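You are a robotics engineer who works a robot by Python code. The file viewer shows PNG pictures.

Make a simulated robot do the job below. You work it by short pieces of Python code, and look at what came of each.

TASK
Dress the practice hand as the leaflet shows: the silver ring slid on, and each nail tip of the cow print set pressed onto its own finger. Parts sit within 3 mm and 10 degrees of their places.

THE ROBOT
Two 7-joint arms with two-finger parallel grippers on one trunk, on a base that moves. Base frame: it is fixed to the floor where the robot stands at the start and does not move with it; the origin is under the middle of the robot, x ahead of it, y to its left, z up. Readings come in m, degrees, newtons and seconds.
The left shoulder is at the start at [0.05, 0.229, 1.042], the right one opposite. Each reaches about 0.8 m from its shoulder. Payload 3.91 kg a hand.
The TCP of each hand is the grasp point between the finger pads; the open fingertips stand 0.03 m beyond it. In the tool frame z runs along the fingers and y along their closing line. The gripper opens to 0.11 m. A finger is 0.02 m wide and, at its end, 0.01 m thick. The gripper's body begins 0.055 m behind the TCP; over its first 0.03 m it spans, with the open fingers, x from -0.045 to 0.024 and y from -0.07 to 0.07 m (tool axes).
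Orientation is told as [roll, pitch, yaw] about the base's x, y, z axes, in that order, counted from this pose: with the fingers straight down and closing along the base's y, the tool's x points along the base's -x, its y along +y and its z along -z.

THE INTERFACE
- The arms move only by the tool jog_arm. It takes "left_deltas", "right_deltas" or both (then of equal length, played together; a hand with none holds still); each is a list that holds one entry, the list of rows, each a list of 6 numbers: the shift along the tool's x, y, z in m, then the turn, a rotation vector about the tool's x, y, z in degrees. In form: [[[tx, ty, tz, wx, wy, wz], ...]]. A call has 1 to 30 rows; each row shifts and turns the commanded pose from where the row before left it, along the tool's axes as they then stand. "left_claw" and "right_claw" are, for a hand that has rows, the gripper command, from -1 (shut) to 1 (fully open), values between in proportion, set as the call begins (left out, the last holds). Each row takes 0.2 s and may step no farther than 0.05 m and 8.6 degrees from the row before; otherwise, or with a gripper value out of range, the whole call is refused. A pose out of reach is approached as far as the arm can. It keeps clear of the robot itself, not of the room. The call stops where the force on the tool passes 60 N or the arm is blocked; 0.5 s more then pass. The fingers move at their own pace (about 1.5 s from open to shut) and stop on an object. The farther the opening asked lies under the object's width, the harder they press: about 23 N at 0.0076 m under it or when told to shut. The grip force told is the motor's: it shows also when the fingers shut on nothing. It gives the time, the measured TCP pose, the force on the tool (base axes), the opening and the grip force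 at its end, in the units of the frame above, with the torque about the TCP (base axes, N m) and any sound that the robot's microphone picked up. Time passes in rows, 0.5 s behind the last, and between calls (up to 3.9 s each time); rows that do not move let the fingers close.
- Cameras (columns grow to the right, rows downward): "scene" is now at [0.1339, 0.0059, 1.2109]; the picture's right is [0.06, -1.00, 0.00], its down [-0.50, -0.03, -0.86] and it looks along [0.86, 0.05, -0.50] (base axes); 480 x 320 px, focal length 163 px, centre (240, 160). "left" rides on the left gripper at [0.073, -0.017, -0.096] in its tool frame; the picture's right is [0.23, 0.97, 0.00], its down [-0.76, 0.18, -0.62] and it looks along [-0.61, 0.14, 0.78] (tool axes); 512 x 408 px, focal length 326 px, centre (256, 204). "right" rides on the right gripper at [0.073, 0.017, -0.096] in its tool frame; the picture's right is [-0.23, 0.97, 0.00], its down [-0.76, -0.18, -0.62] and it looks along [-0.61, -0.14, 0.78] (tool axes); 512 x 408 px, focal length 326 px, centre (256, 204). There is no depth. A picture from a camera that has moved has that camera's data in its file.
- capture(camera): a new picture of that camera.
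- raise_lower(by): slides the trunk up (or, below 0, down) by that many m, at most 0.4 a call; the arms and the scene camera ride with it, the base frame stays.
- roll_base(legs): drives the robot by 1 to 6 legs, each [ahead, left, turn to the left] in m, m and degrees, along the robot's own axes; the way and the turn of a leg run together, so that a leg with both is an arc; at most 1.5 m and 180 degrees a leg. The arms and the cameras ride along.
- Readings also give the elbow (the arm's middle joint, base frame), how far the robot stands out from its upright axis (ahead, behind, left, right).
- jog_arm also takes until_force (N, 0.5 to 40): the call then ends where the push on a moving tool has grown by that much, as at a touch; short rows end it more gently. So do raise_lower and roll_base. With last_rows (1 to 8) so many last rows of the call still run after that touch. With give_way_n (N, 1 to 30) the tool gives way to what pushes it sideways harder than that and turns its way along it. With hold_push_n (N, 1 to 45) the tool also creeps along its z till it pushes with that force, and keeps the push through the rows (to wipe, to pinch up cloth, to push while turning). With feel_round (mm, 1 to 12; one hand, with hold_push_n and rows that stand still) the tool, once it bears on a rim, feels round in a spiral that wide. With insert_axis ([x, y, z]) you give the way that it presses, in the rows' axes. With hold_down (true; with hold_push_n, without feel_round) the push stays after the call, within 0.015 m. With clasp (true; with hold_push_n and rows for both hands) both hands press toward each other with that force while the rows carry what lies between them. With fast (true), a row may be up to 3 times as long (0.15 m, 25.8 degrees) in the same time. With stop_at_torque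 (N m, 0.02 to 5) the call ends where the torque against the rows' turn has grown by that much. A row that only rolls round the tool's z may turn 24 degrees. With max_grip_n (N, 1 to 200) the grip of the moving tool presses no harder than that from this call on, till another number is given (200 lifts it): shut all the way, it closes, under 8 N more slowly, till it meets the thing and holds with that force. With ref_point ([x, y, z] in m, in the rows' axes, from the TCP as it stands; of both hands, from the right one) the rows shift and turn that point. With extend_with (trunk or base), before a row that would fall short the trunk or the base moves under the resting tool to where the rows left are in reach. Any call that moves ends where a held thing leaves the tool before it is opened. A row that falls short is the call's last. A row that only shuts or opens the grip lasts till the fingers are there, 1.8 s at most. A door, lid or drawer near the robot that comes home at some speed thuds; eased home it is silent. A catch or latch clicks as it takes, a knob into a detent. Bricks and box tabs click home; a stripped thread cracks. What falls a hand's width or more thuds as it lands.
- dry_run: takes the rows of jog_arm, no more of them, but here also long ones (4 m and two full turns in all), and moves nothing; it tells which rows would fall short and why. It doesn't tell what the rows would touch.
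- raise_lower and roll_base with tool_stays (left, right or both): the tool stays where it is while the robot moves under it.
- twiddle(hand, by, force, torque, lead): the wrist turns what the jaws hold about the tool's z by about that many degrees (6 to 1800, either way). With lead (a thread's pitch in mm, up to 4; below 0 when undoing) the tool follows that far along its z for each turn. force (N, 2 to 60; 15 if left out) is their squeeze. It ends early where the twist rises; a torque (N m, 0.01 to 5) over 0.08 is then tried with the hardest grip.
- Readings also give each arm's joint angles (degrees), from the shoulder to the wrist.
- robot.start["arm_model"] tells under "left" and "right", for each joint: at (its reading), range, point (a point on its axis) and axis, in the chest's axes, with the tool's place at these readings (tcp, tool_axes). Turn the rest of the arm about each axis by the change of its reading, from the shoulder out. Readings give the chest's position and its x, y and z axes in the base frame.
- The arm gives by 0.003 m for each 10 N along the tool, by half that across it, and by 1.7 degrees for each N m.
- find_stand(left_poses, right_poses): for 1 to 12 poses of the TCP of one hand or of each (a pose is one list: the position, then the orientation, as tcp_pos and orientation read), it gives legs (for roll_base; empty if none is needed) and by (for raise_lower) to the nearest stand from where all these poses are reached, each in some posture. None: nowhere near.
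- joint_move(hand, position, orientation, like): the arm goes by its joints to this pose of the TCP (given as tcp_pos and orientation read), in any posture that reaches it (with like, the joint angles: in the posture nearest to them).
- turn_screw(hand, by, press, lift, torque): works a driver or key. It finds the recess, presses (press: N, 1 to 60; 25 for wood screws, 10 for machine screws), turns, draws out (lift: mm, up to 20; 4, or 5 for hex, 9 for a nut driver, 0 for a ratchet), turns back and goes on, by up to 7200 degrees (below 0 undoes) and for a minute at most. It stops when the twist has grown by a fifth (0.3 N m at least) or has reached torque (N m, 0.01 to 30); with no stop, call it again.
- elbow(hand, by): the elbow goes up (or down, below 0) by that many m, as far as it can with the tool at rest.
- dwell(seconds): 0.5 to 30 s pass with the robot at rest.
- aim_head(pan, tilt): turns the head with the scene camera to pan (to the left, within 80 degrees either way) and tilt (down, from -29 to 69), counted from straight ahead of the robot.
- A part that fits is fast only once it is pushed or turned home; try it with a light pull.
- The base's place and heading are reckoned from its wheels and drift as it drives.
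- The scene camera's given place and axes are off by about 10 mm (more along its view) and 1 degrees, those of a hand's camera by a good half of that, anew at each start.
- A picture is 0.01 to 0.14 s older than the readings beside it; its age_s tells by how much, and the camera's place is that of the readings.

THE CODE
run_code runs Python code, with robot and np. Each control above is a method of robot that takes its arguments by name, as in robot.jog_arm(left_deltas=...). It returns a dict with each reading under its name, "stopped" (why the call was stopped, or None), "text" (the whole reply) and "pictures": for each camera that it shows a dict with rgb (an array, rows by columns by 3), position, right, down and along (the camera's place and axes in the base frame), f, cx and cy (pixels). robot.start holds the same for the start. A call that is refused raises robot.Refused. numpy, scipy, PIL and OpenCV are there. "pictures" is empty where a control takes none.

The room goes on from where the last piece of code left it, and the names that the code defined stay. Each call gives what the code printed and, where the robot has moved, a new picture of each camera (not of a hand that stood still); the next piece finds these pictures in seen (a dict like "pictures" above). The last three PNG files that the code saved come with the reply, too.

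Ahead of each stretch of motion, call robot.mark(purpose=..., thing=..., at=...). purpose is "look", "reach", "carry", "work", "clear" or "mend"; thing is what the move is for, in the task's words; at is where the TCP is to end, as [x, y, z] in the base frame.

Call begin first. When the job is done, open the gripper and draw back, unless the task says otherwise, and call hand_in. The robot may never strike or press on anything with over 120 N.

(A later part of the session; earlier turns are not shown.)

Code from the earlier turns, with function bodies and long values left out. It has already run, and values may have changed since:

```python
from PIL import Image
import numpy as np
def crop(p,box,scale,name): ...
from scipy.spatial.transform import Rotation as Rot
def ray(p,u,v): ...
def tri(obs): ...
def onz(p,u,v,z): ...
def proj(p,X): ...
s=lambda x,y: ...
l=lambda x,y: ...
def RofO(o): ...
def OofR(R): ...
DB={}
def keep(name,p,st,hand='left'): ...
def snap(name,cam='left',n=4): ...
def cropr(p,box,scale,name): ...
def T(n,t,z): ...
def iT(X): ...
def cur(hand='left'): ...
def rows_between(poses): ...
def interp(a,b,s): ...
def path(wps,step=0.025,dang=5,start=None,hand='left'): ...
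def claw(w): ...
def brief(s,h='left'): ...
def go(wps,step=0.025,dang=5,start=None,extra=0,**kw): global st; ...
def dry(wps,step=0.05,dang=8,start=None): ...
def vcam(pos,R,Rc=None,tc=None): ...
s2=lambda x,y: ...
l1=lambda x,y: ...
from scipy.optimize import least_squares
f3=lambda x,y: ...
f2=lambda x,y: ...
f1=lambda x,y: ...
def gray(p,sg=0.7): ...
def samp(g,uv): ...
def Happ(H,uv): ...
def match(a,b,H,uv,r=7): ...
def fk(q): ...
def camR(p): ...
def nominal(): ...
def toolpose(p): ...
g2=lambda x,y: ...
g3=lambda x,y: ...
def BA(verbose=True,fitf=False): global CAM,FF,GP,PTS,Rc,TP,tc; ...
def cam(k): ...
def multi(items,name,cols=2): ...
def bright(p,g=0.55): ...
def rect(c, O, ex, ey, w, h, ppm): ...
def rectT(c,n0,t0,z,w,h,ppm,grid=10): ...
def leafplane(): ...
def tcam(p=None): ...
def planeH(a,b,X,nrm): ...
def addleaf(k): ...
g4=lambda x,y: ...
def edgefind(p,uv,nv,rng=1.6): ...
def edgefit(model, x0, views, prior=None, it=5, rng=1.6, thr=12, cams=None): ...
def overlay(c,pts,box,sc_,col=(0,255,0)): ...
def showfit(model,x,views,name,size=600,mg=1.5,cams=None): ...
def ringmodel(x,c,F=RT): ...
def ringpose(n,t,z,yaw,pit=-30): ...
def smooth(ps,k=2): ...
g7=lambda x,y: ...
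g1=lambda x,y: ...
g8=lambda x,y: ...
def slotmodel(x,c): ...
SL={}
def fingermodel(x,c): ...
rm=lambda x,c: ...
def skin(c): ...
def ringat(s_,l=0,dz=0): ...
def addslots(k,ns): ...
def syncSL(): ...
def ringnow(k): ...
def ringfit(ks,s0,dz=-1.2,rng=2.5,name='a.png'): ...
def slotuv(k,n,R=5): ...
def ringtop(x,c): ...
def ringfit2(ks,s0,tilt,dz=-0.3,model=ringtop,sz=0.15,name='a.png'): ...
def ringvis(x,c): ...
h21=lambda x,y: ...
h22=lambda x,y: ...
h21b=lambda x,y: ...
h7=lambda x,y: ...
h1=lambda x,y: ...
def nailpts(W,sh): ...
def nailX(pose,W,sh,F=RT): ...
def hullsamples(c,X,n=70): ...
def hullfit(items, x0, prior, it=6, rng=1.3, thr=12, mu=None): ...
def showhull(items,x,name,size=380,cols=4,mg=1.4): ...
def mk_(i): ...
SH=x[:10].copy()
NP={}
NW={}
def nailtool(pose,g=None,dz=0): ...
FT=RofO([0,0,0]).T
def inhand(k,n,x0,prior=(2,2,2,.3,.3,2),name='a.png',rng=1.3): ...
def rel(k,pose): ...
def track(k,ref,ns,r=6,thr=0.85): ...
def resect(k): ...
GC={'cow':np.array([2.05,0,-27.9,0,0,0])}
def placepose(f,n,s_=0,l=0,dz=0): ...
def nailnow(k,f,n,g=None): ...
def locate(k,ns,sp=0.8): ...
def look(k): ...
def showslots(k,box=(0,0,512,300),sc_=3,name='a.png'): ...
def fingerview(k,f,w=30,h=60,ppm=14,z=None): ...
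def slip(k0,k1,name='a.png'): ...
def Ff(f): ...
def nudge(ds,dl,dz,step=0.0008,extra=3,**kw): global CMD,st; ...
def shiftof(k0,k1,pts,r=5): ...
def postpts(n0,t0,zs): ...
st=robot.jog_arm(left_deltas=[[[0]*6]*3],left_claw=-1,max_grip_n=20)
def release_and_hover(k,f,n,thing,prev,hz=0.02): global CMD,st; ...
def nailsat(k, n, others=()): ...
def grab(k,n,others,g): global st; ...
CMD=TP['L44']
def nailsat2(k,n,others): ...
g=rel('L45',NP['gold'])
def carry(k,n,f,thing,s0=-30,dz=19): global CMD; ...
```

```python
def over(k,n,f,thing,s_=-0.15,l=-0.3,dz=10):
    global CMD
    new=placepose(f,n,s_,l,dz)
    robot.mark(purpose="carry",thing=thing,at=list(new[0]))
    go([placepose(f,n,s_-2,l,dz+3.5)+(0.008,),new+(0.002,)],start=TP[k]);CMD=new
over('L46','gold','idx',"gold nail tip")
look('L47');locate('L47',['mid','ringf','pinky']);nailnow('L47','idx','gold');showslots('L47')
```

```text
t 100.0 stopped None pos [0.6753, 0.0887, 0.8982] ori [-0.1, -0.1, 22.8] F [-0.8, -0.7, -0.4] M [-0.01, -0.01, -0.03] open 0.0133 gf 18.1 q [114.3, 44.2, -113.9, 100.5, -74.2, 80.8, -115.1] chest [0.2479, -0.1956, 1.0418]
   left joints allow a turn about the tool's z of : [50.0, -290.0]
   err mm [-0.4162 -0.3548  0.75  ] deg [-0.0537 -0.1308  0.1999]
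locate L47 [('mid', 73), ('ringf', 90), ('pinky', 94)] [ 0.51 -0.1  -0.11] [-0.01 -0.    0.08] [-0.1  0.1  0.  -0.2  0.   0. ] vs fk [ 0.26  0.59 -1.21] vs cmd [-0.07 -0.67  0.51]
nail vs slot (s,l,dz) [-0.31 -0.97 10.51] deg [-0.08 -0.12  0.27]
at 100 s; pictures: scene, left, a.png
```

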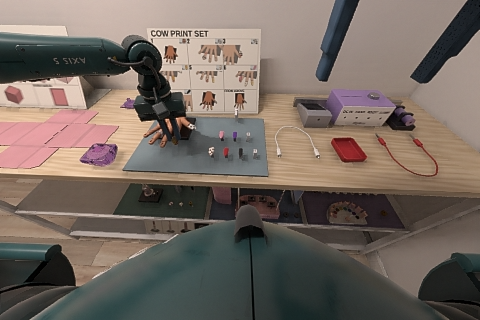

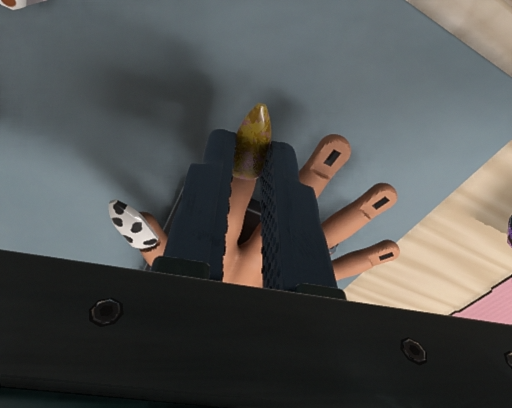

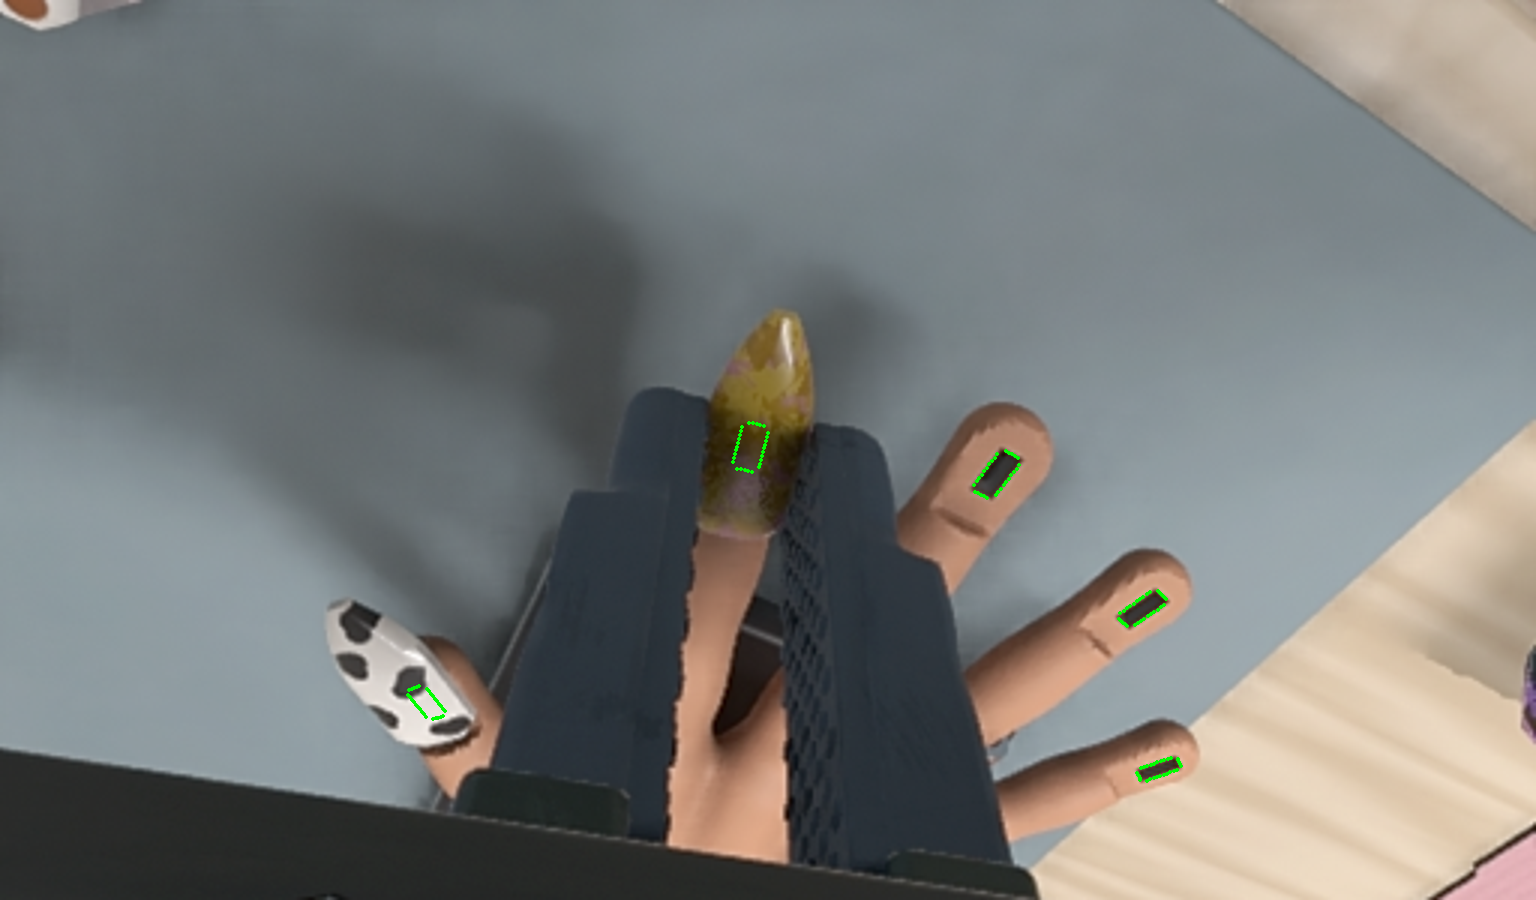

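```python
def lower(k,n,f,thing,d,s_=-0.15,l=-0.3,to=3.5,gain=0.8,uf=4):
    global st,CMD
    CMD=TP[k];a=np.array([(s_-d[0])*gain,(l-d[1])*gain,0]);m=int(np.ceil((d[2]-1.5-to)/1.0))
    steps=[a+[0,0,-0.7],np.array([0,0,-0.8])]+[np.array([0,0,-(d[2]-1.5-to)/m])]*m
    robot.mark(purpose="work",thing=thing,at=list(placepose(f,n)[0]))
    st=robot.jog_arm(left_deltas=[[list(FT@x/1e3)+[0,0,0] for x in steps]],until_force=uf);brief(st);Ff(f)
    CMD=(CMD[0]+CMD[1]@FT@np.sum(steps,0)/1e3,CMD[1])
d=nailnow('L47','idx','gold');lower('L47','gold','idx',"gold nail tip",d)
look('L48');locate('L48',['mid','ringf','pinky']);d=nailnow('L48','idx','gold');slip('L47','L48')
```

```text
nail vs slot (s,l,dz) [-0.31 -0.97 10.51] deg [-0.08 -0.12  0.27]
t 101.9 stopped None pos [0.6766, 0.0902, 0.8917] ori [-0.1, -0.1, 22.8] F [0.0, 0.6, 1.5] M [0.03, 0.04, 0.03] open 0.0133 gf 18.1 q [113.6, 44.4, -114.1, 100.7, -74.8, 80.2, -115.0] chest [0.2478, -0.1956, 1.0419]
   left joints allow a turn about the tool's z of : [50.0, -290.0]
F (s,l,z) [0.23 0.55 1.5 ]
locate L48 [('mid', 68), ('ringf', 87), ('pinky', 92)] [-0.7  -0.24  0.49] [ 0.02 -0.01  0.11] [-0.1  0.   0.  -0.1  0.1  0.1] vs fk [ 0.42  0.87 -0.98] vs cmd [-0.12  0.71  0.81]
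nail vs slot (s,l,dz) [-0.11  0.3   4.31] deg [-0.03 -0.14  0.28]
at 102 s; pictures: scene, left, a.png
```

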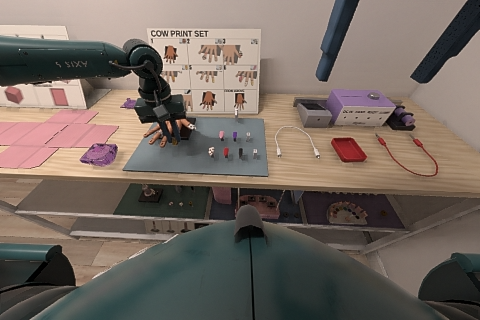

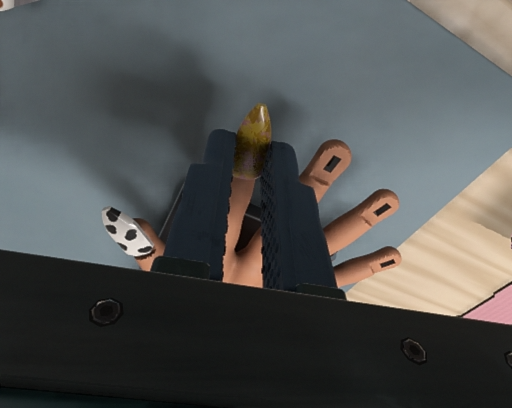

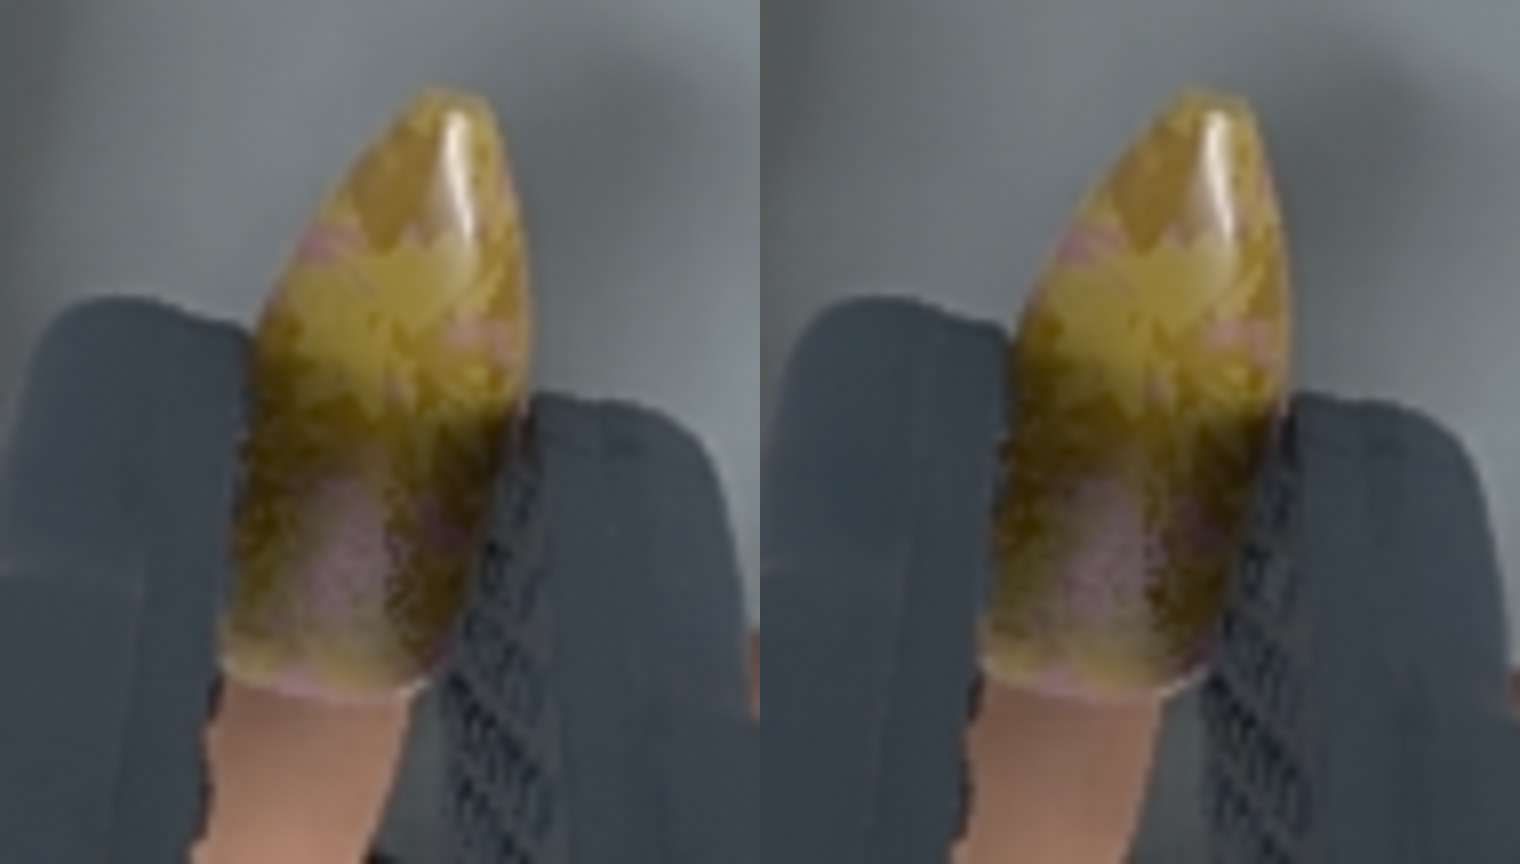

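```python
nudge(0,0.2,-8.0,step=0.001,extra=3,until_force=10);Ff('idx')
look('L49');locate('L49',['mid','ringf','pinky']);d=nailnow('L49','idx','gold');slip('L47','L49')
```

```text
t 104.5 stopped None pos [0.6754, 0.0898, 0.8867] ori [-0.1, -0.2, 22.8] F [-1.6, 0.2, 8.5] M [0.08, 0.02, 0.02] open 0.0133 gf 18.0 q [113.0, 44.4, -114.2, 100.7, -75.4, 79.6, -114.8] chest [0.2476, -0.1957, 1.0411]
   left_mean force : [-0.91, 0.78, 8.7]
   right_mean force : [-0.11, 0.09, -0.06]
   left joints allow a turn about the tool's z of : [50.0, -290.0]
   heard : snap
F (s,l,z) [-0.54  1.07  8.7 ]
locate L49 [('mid', 66), ('ringf', 89), ('pinky', 93)] [-0.12 -0.04  0.34] [ 0.01 -0.01  0.1 ] [-0.1  0.1  0.  -0.2  0.1  0.1] vs fk [-0.5   0.59 -0.68] vs cmd [-0.01  0.28  4.21]
nail vs slot (s,l,dz) [-0.07  0.04 -0.29] deg [-0.03 -0.19  0.29]
at 105 s; pictures: scene, left, a.png
```

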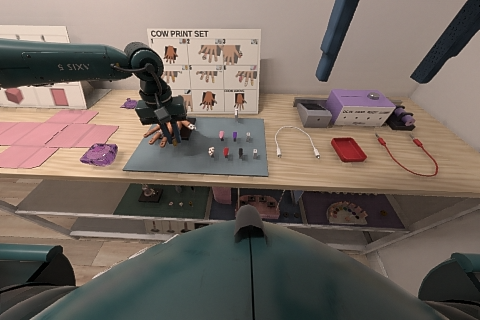

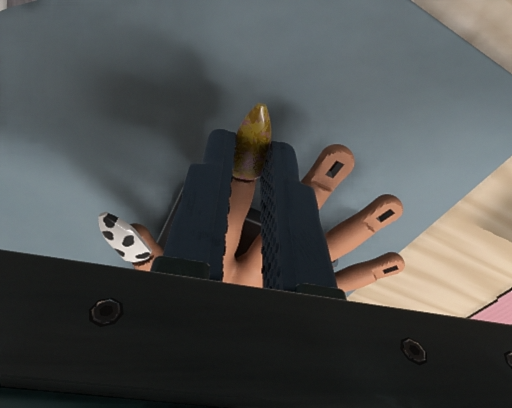

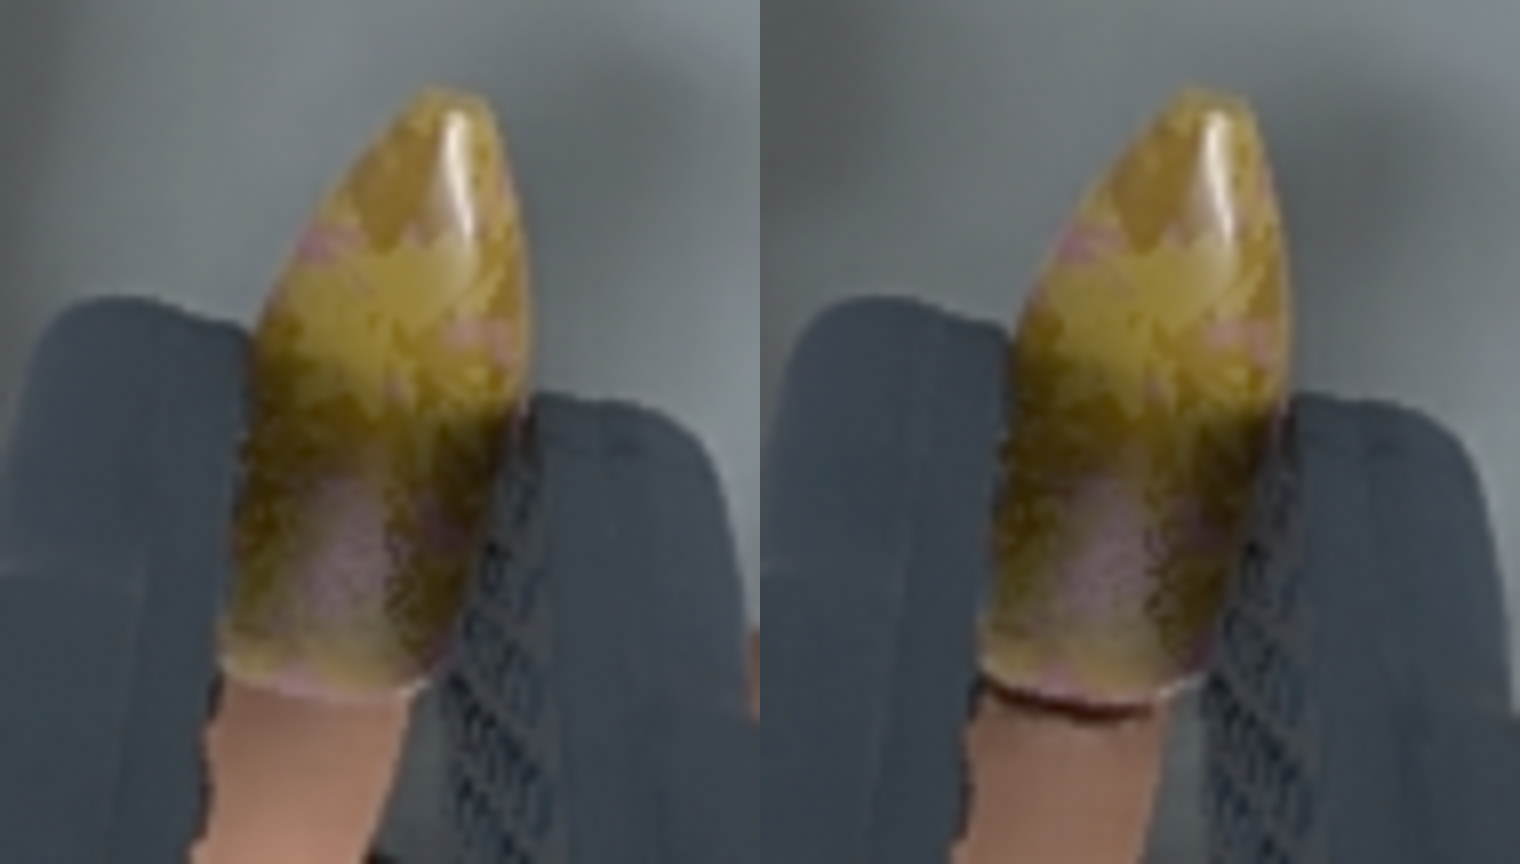

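```python
def pulltest(f,unload,target=2.3):
    nudge(0,0,unload,step=0.002,extra=3);F=Ff(f)
    need=F[2]+target
    if need>0.6:
        nudge(0,0,need/1.5+0.6,step=0.0004,extra=0,until_force=max(need,1.2));Ff(f)
pulltest('idx',4.0)
look('L50');locate('L50',['mid','ringf','pinky']);d=nailnow('L50','idx','gold');slip('L49','L50')
```

```text
t 105.6 stopped None pos [0.6755, 0.0899, 0.8867] ori [-0.1, -0.1, 22.8] F [0.6, -0.2, 0.3] M [0.05, -0.03, 0.01] open 0.0133 gf 17.6 q [113.0, 44.4, -114.2, 100.7, -75.3, 79.8, -114.9] chest [0.2481, -0.1955, 1.041]
   left_mean force : [0.42, 0.3, 0.74]
   right_mean force : [-0.36, 0.08, -0.11]
   left joints allow a turn about the tool's z of : [50.0, -290.0]
F (s,l,z) [0.5  0.12 0.74]
t 107.2 stopped stopped in row 6 (left hand): the force on the tool changed by as much as was asked; the commanded pose now lies on the row's line, as far along as the tool got pos [0.6755, 0.0899, 0.8868] ori [-0.1, -0.1, 22.8] F [-1.0, -0.5, 0.7] M [0.0, 0.03, 0.03] open 0.0133 gf 17.3 q [113.0, 44.5, -114.1, 100.7, -75.3, 79.8, -114.9] chest [0.2481, -0.1955, 1.0411]
   left joints allow a turn about the tool's z of : [50.0, -290.0]
   stopped in row 6 (left hand) : the force on the tool changed by as much as was asked; the commanded pose now lies on the row's line, as far along as the tool got
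F (s,l,z) [-1.12 -0.08  0.7 ]
locate L50 [('mid', 69), ('ringf', 87), ('pinky', 91)] [0.24 0.14 0.36] [ 0.01 -0.01  0.08] [-0.   0.1 -0.1 -0.2  0.1  0.1] vs fk [ 0.07  0.21 -1.27] vs cmd [ 0.12  0.41 -2.48]
nail vs slot (s,l,dz) [ 0.02  0.15 -0.35] deg [-0.02 -0.07  0.25]
at 107 s; pictures: scene, a.png
```

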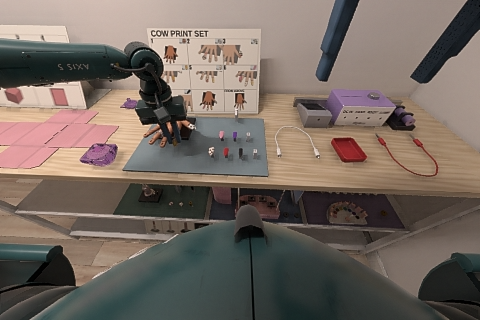

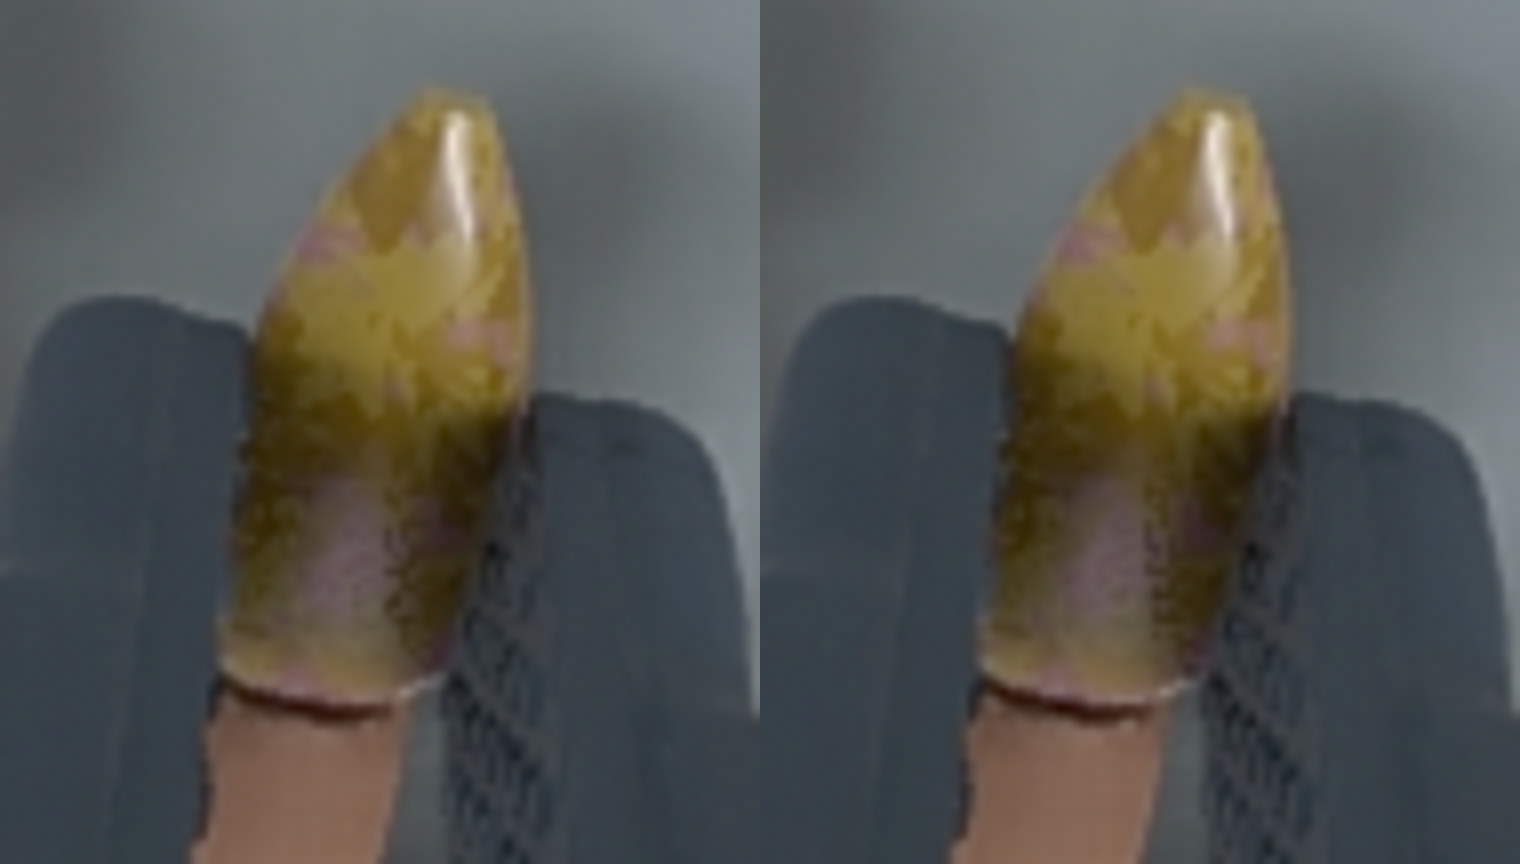

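```python
def release_and_hover(k,f,n,thing,prev,hz=0.012):
    global st,CMD
    CMD=TP[k]
    up=(CMD[0]+[0,0,0.012],CMD[1]);up2=(CMD[0]+[0,0,0.025],CMD[1])
    robot.mark(purpose="clear",thing=prev,at=list(up[0]))
    rows=[[0.]*6]*2+rows_between(path([up+(0.006,)],start=CMD))
    hov=nailtool(NP[n],dz=hz);mid=nailtool(NP[n],dz=0.038);mid=interp(up2,mid,0.85)
    st=robot.jog_arm(left_deltas=[rows],left_claw=claw(0.025));brief(st)
    robot.mark(purpose="reach",thing=thing,at=list(hov[0]))
    go(smooth(path([interp(up2,mid,0.05)+(0.01,),mid,hov+(0.011,)],start=up,step=0.024),1),start=up);CMD=hov
release_and_hover('L50','idx','spots',"brown cow print nail tip","gold nail tip")
look('L51');nailsat('L51','spots',['black'])
```

```text
t 108.8 stopped None pos [0.6766, 0.0903, 0.8982] ori [-0.2, -0.1, 22.8] F [0.1, 0.4, -0.1] M [0.0, -0.01, 0.03] open 0.0255 gf 0.1 q [114.0, 44.5, -113.3, 100.4, -74.4, 81.3, -115.1] chest [0.2481, -0.1955, 1.041]
   left joints allow a turn about the tool's z of : [50.0, -290.0]
t 111.0 stopped None pos [0.6817, -0.0225, 0.8794] ori [-0.1, 0.2, 8.0] F [0.2, 0.6, -0.6] M [-0.02, -0.04, -0.03] open 0.0255 gf 0.0 q [109.5, 28.7, -109.8, 98.9, -74.1, 77.8, -115.6] chest [0.2481, -0.1955, 1.0409]
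   left joints allow a turn about the tool's z of : [50.0, -300.0]
   err mm [ 1.0633  0.2865 -1.3372] deg [-0.1275  0.1837 -0.3998]
nailsat L51 [-0.71  0.    0.25] [ 0.01  0.05 -0.04] sd [0.1  0.07 0.12] 0.26 vs fk [ 0.07  0.28 -1.07] vs cmd [ 0.07 -0.64 -0.56] rel [  2.13   0.72 -41.73   0.09  -0.29   0.43]
at 111 s; pictures: scene, left, a.png
```

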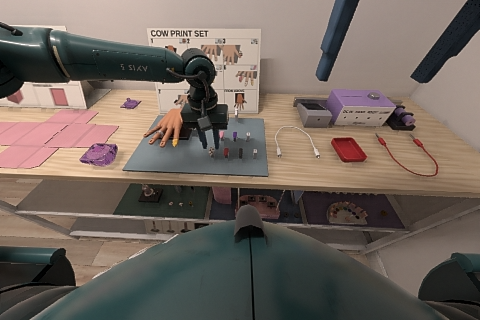

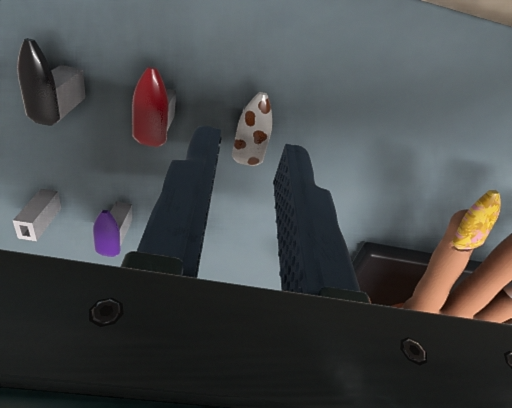

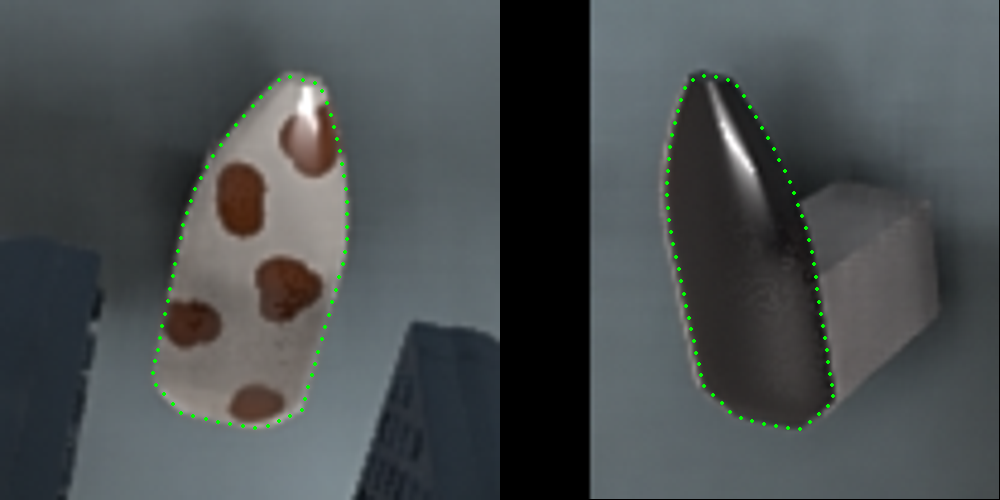

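```python
nailsat('L51','spots',['red','black'])
def todown(k,n,thing,gain=0.7):
    global CMD
    new=nailtool(NP[n]);robot.mark(purpose="reach",thing=thing,at=list(new[0]))
    go([interp(CMD,new,0.75)+(0.005,),new+(0.0017,)],start=interp(CMD,TP[k],gain));CMD=new
todown('L51','spots',"brown cow print nail tip")
look('L52');nailsat('L52','spots',['red','black']);g=rel('L52',NP['spots'])
def grab(k0,k,n,others,g):
    global CMD
    CMD=TP[k0];dz=g[2]+30.3
    nudge(0,0.6*g[1],0.7*dz if abs(dz)>0.3 else 0,extra=3,left_claw=-1,max_grip_n=20)
    look(k);nailsat(k,n,others);g=rel(k,NP[n])
    return inhand(k,n,np.r_[g[0],0,g[2],0,0,0],prior=(.5,.2,.2,.5,.5,.5),name='b.png',rng=1.0)
if abs(g[2]+30.3)<0.9 and abs(g[1])<0.9: xi=grab('L52','L53','spots',['red','black'],g)
```

```text
nailsat L51 [-0.59  0.1   0.04] [-0.08  0.07 -0.04] sd [0.09 0.06 0.11] 0.27 vs fk [ 0.19  0.38 -1.28] vs cmd [ 0.19 -0.54 -0.76] rel [  2.03   0.68 -41.52   0.18  -0.33   0.43]
t 112.1 stopped None pos [0.6816, -0.0224, 0.8689] ori [0.3, -0.4, 8.6] F [0.5, 0.4, 0.4] M [0.01, -0.04, 0.01] open 0.0255 gf 0.1 q [108.7, 28.6, -110.7, 99.5, -75.8, 76.7, -114.3] chest [0.2481, -0.1955, 1.0409]
   left joints allow a turn about the tool's z of : [60.0, -300.0]
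   err mm [0.9633 0.3865 0.1628] deg [ 0.3558 -0.3513  0.201 ]
nailsat L52 [-0.69  0.28  0.01] [-0.06  0.09 -0.06] sd [0.08 0.04 0.11] 0.33 vs fk [ 0.13  0.12 -1.17] vs cmd [0.08 0.59 0.04] rel [  1.81  -0.79 -30.35  -0.37   0.24  -0.1 ]
t 113.5 stopped None pos [0.6803, -0.0223, 0.8695] ori [0.4, -0.4, 8.6] F [0.6, -0.6, 0.4] M [0.02, 0.01, -0.03] open 0.0141 gf 17.3 q [108.7, 28.4, -110.6, 99.4, -75.8, 76.8, -114.2] chest [0.2481, -0.1955, 1.0409]
   left_mean force : [-0.38, 0.4, -0.16]
   right_mean force : [-0.04, -0.25, 0.33]
   left joints allow a turn about the tool's z of : [60.0, -300.0]
nailsat L53 [ 0.32 -0.65 -0.18] [-0.02  0.07 -0.09] sd [0.08 0.04 0.11] 0.34 vs fk [ 0.24  0.51 -2.  ] vs cmd [ 0.2  -0.28 -0.3 ] rel [  1.62  -0.08 -30.05  -0.45   0.22  -0.07]
in hand L53 [  1.62   0.05 -30.14  -0.09   0.16   0.22] sd [0.11 0.07 0.18 0.49 0.42 0.27] 0.22
at 114 s; pictures: scene, left, a.png, b.png
```

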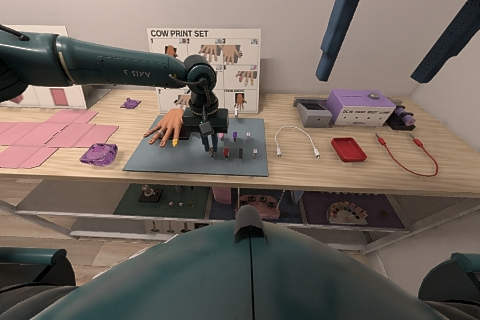

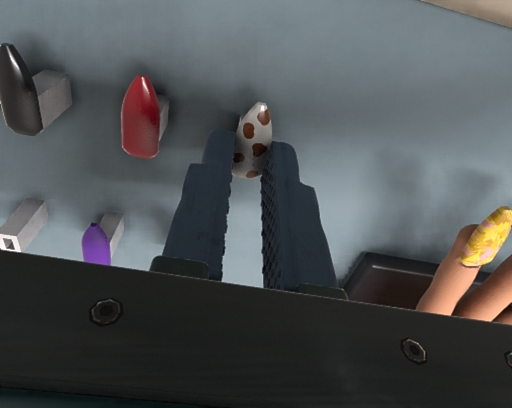

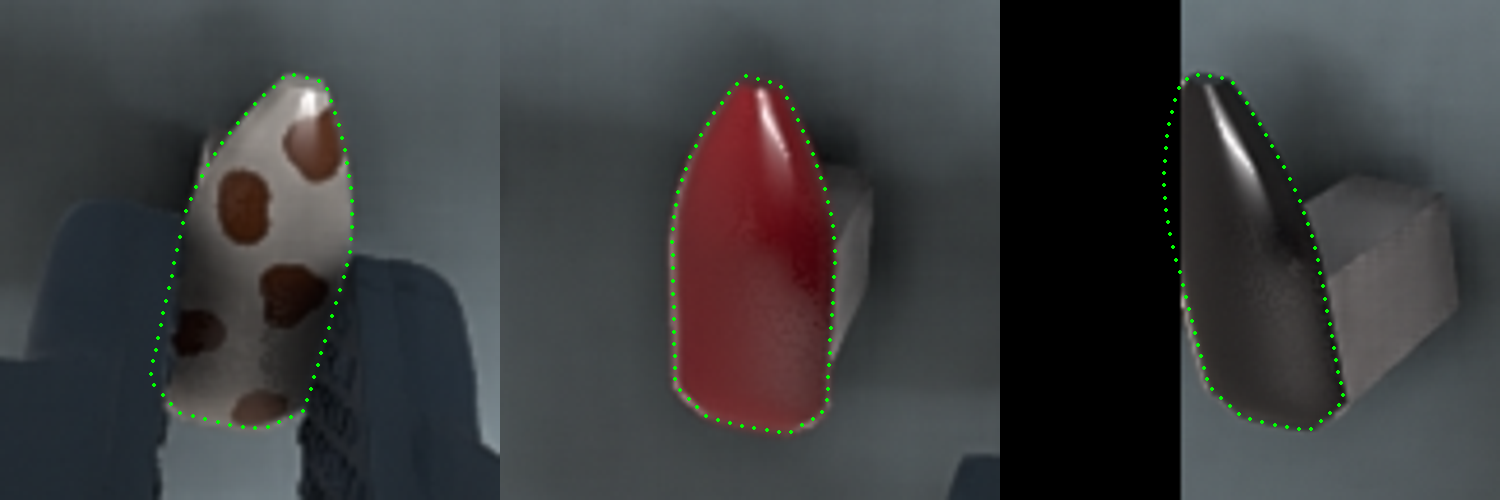

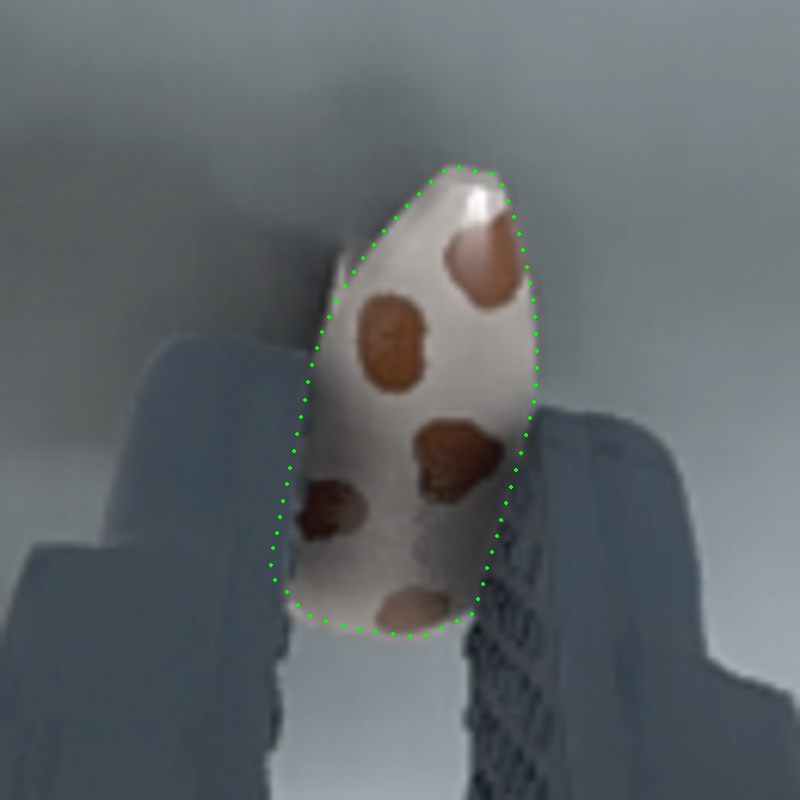

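```python
GC['spots']=np.array([1.68,0.03,-30.2,0,0,0])
def carry2(k,n,f,thing,s_=0,l=0,dz=10.5,top=24):
    global CMD
    CMD=TP[k];hov=placepose(f,n,s_,l,dz);tp=placepose(f,n,s_,l,top)
    up=(CMD[0]+[0,0,0.012],CMD[1]);up2=(CMD[0]+[0,0,0.038],CMD[1])
    robot.mark(purpose="carry",thing=thing,at=list(hov[0]))
    wps=[up+(0.004,)]+smooth(path([interp(up2,tp,0.03)+(0.009,),interp(up2,tp,0.93),placepose(f,n,s_,l,dz+4)+(0.008,)],start=up,step=0.024),1)+[hov+(0.0021,)]
    go(wps,start=CMD);CMD=hov
carry2('L53','spots','mid',"brown cow print nail tip")
look('L54');locate('L54',['ringf','pinky']);d=nailnow('L54','mid','spots');showslots('L54')
print(shiftof('L53','L54',[(248,131),(259,149)]))
Image.fromarray(np.hstack([fingerview(k,'mid',w=30,h=100,ppm=10,z=-3.8) for k in('L54','L20')])).save('b.png')
```

```text
t 117.2 stopped None pos [0.6574, 0.124, 0.8987] ori [-0.3, 0.2, 8.5] F [-0.2, 0.4, 0.7] M [0.02, -0.01, -0.02] open 0.0141 gf 17.9 q [114.2, 51.7, -112.8, 103.6, -76.1, 83.3, -132.6] chest [0.2481, -0.1954, 1.0408]
   left joints allow a turn about the tool's z of : [40.0, -310.0]
   err mm [ 0.1936 -0.0298  0.85  ] deg [-0.3264  0.1532 -0.0995]
locate L54 [('ringf', 61), ('pinky', 86)] [-0.96  0.3  -0.11] [0.   0.   0.07] [-0.1  0.   0.1 -0. ] vs fk [-0.05  0.28 -1.28] vs cmd [-1.18  0.13  0.76]
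nail vs slot (s,l,dz) [-1.25 -0.06 11.26] deg [-0.31  0.14 -0.07]
[[-0.12, -0.32], [-0.01, 0.04]]
at 117 s; pictures: scene, left, a.png, b.png
```

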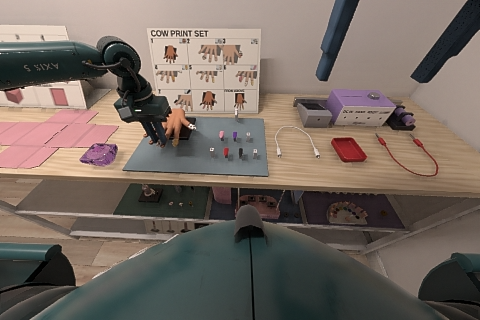

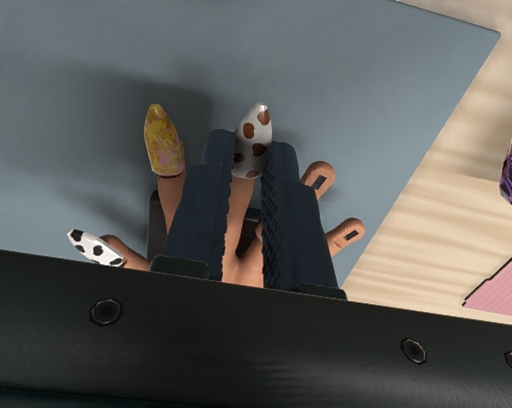

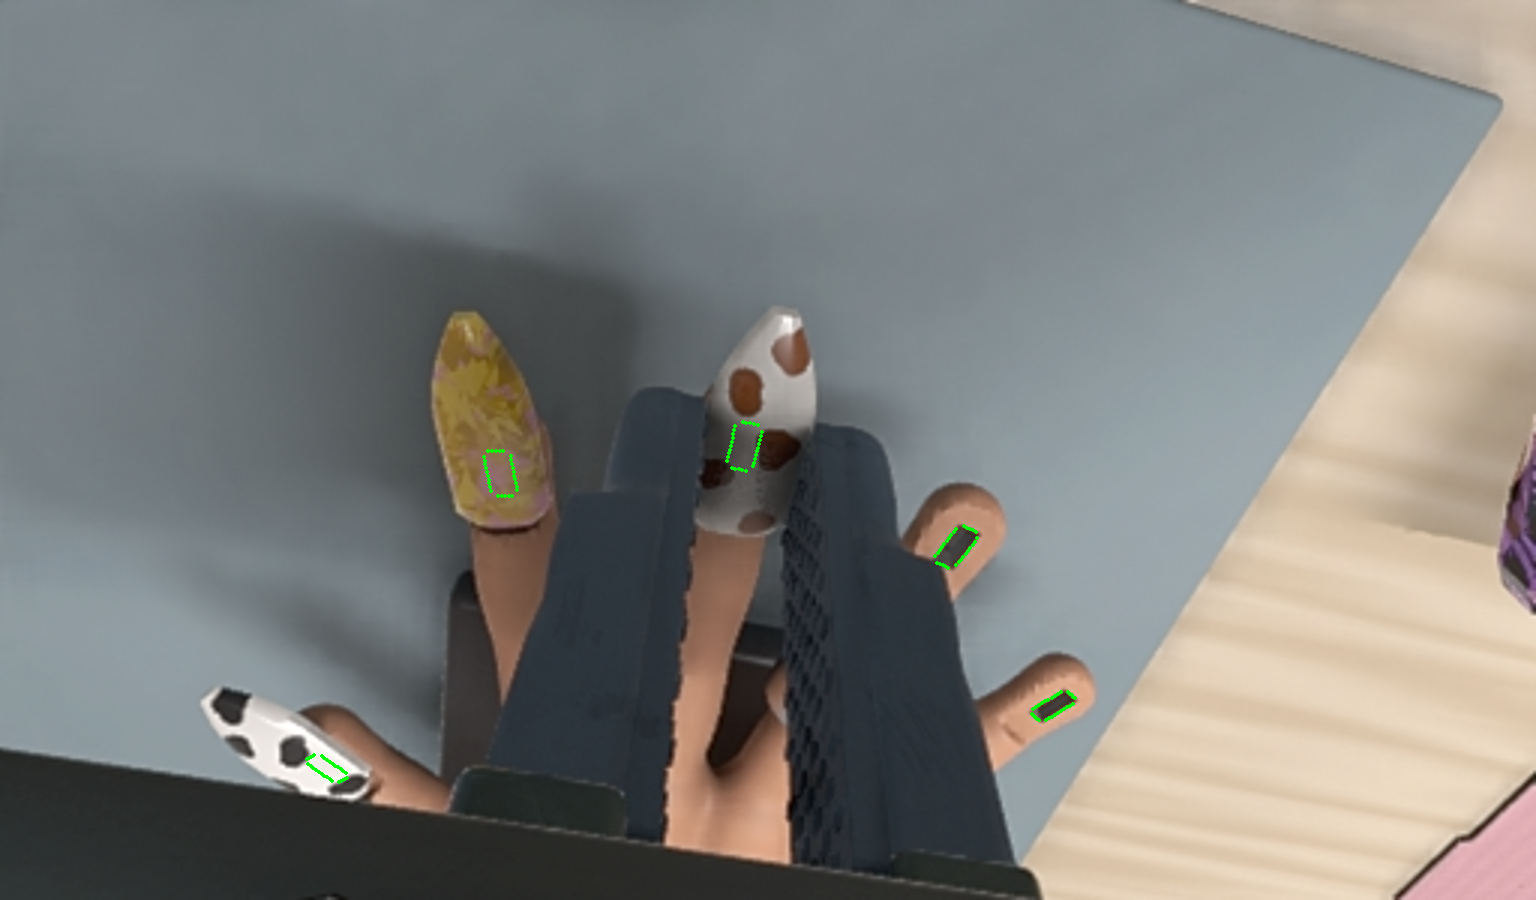

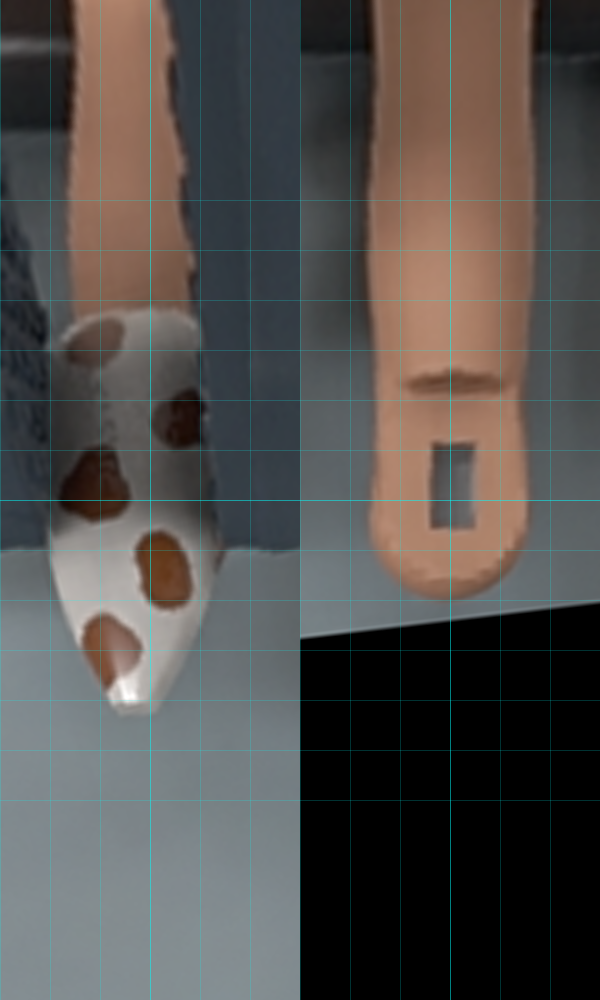

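```python
ON={'cow':'thumb','gold':'idx','spots':'mid','pink':'ringf','black':'pinky'}
def seat(n): x=SL[ON[n]];return np.r_[x[:3],0,0,x[3]]
def locate2(k,ns,nails,name='a.png'):
    locate(k,ns) if ns else TP.__setitem__(k,toolpose(DB[k]))
    p=DB[k];P,R=toolpose(p);Pf=fk(p['q'])[0]+T(0.1,0.45,-1.1)/1e3;P=0.5*P+0.5*Pf
    ob=[]
    for n in ns:
        uv,d,q=slotuv(k,n,3)
        if q>12:ob.append((T(*SL[n][:3])/1e3,uv))
    x=np.r_[(TP[k][0]-P)*1e3,0,0,0]
    def cm(x):
        c=vcam(P+x[:3]/1e3,Rot.from_rotvec(x[3:],degrees=True).as_matrix()@R,Rc,tc);c['rgb']=p['rgb'];return c
    for it in range(4):
        c=cm(x);E=[]
        for n in nails:
            X=nailX(seat(n),NW[n],SH);a,b,f,nv=hullsamples(c,X);Y=X[a]*(1-f)+X[b]*f;uv=proj(c,Y);e,w=edgefind(c,uv,nv,2.5 if it==0 else 1.3);mk=(w>12)&(uv.min(1)>2)&(uv[:,0]<510);E.append((Y[mk],e[mk],nv[mk]))
        def res(x):
            c=cm(x)
            return np.concatenate([(proj(c,X)-uv)/0.2 for X,uv in ob]+[((proj(c,Y)-e)*nv).sum(1)/1.2 for Y,e,nv in E]+[x[:3]/0.5,x[3:]/[.08,.08,.12]])
        o=least_squares(res,x,loss='soft_l1');x=o.x
    TP[k]=(P+x[:3]/1e3,Rot.from_rotvec(x[3:],degrees=True).as_matrix()@R)
    print('locate2',k,iT(x[:3]).round(2),x[3:].round(2),(o.fun[:2*len(ob)]*.2).round(1),'vs fk',(iT(TP[k][0]-fk(p['q'])[0])*1e3).round(2))
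    if name:showhull([(cam(k),(lambda n:lambda x:nailX(seat(n),NW[n],SH))(n)) for n in nails],x,name)
locate2('L54',['ringf','pinky'],['gold','cow']);d=nailnow('L54','mid','spots')
lower('L54','spots','mid',"brown cow print nail tip",d,s_=0,l=0,gain=0.7)
look('L55');locate2('L55',['ringf','pinky'],['gold','cow']);d=nailnow('L55','mid','spots');slip('L54','L55','b.png')
```

```text
locate L54 [('ringf', 61), ('pinky', 86)] [-0.96  0.3  -0.11] [0.   0.   0.07] [-0.1  0.   0.1 -0. ] vs fk [-0.05  0.28 -1.28] vs cmd [-1.18  0.13  0.76]
locate2 L54 [-0.23  0.19 -0.6 ] [0.04 0.02 0.09] [-0.1 -0.   0.2  0. ] vs fk [ 0.27  0.4  -1.74]
nail vs slot (s,l,dz) [-0.93  0.09 10.8 ] deg [-0.27  0.15 -0.05]
t 119.7 stopped stopped in row 8 (left hand): the force on the tool changed by as much as was asked; the commanded pose now lies on the row's line, as far along as the tool got pos [0.6569, 0.124, 0.8916] ori [-0.3, 0.1, 8.5] F [-0.2, 1.8, -0.1] M [0.03, -0.01, 0.02] open 0.0141 gf 17.9 q [113.3, 51.6, -112.9, 103.5, -76.8, 82.6, -132.5] chest [0.2481, -0.1955, 1.0408]
   left joints allow a turn about the tool's z of : [40.0, -310.0]
   stopped in row 8 (left hand) : the force on the tool changed by as much as was asked; the commanded pose now lies on the row's line, as far along as the tool got
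F (s,l,z) [ 0.07  1.81 -0.1 ]
locate L55 [('ringf', 60), ('pinky', 88)] [-0.05  0.59  0.7 ] [ 0.01 -0.    0.04] [-0.1 -0.   0.1  0. ] vs fk [-0.17  0.7  -1.26] vs cmd [0.18 0.31 1.  ]
locate2 L55 [ 0.04  0.5  -0.07] [0.06 0.02 0.01] [-0.  -0.   0.2  0.1] vs fk [ 0.03  0.79 -1.6 ]
nail vs slot (s,l,dz) [0.1  0.43 4.17] deg [-0.2  0.1 -0.1]
at 120 s; pictures: scene, left, a.png, b.png
```

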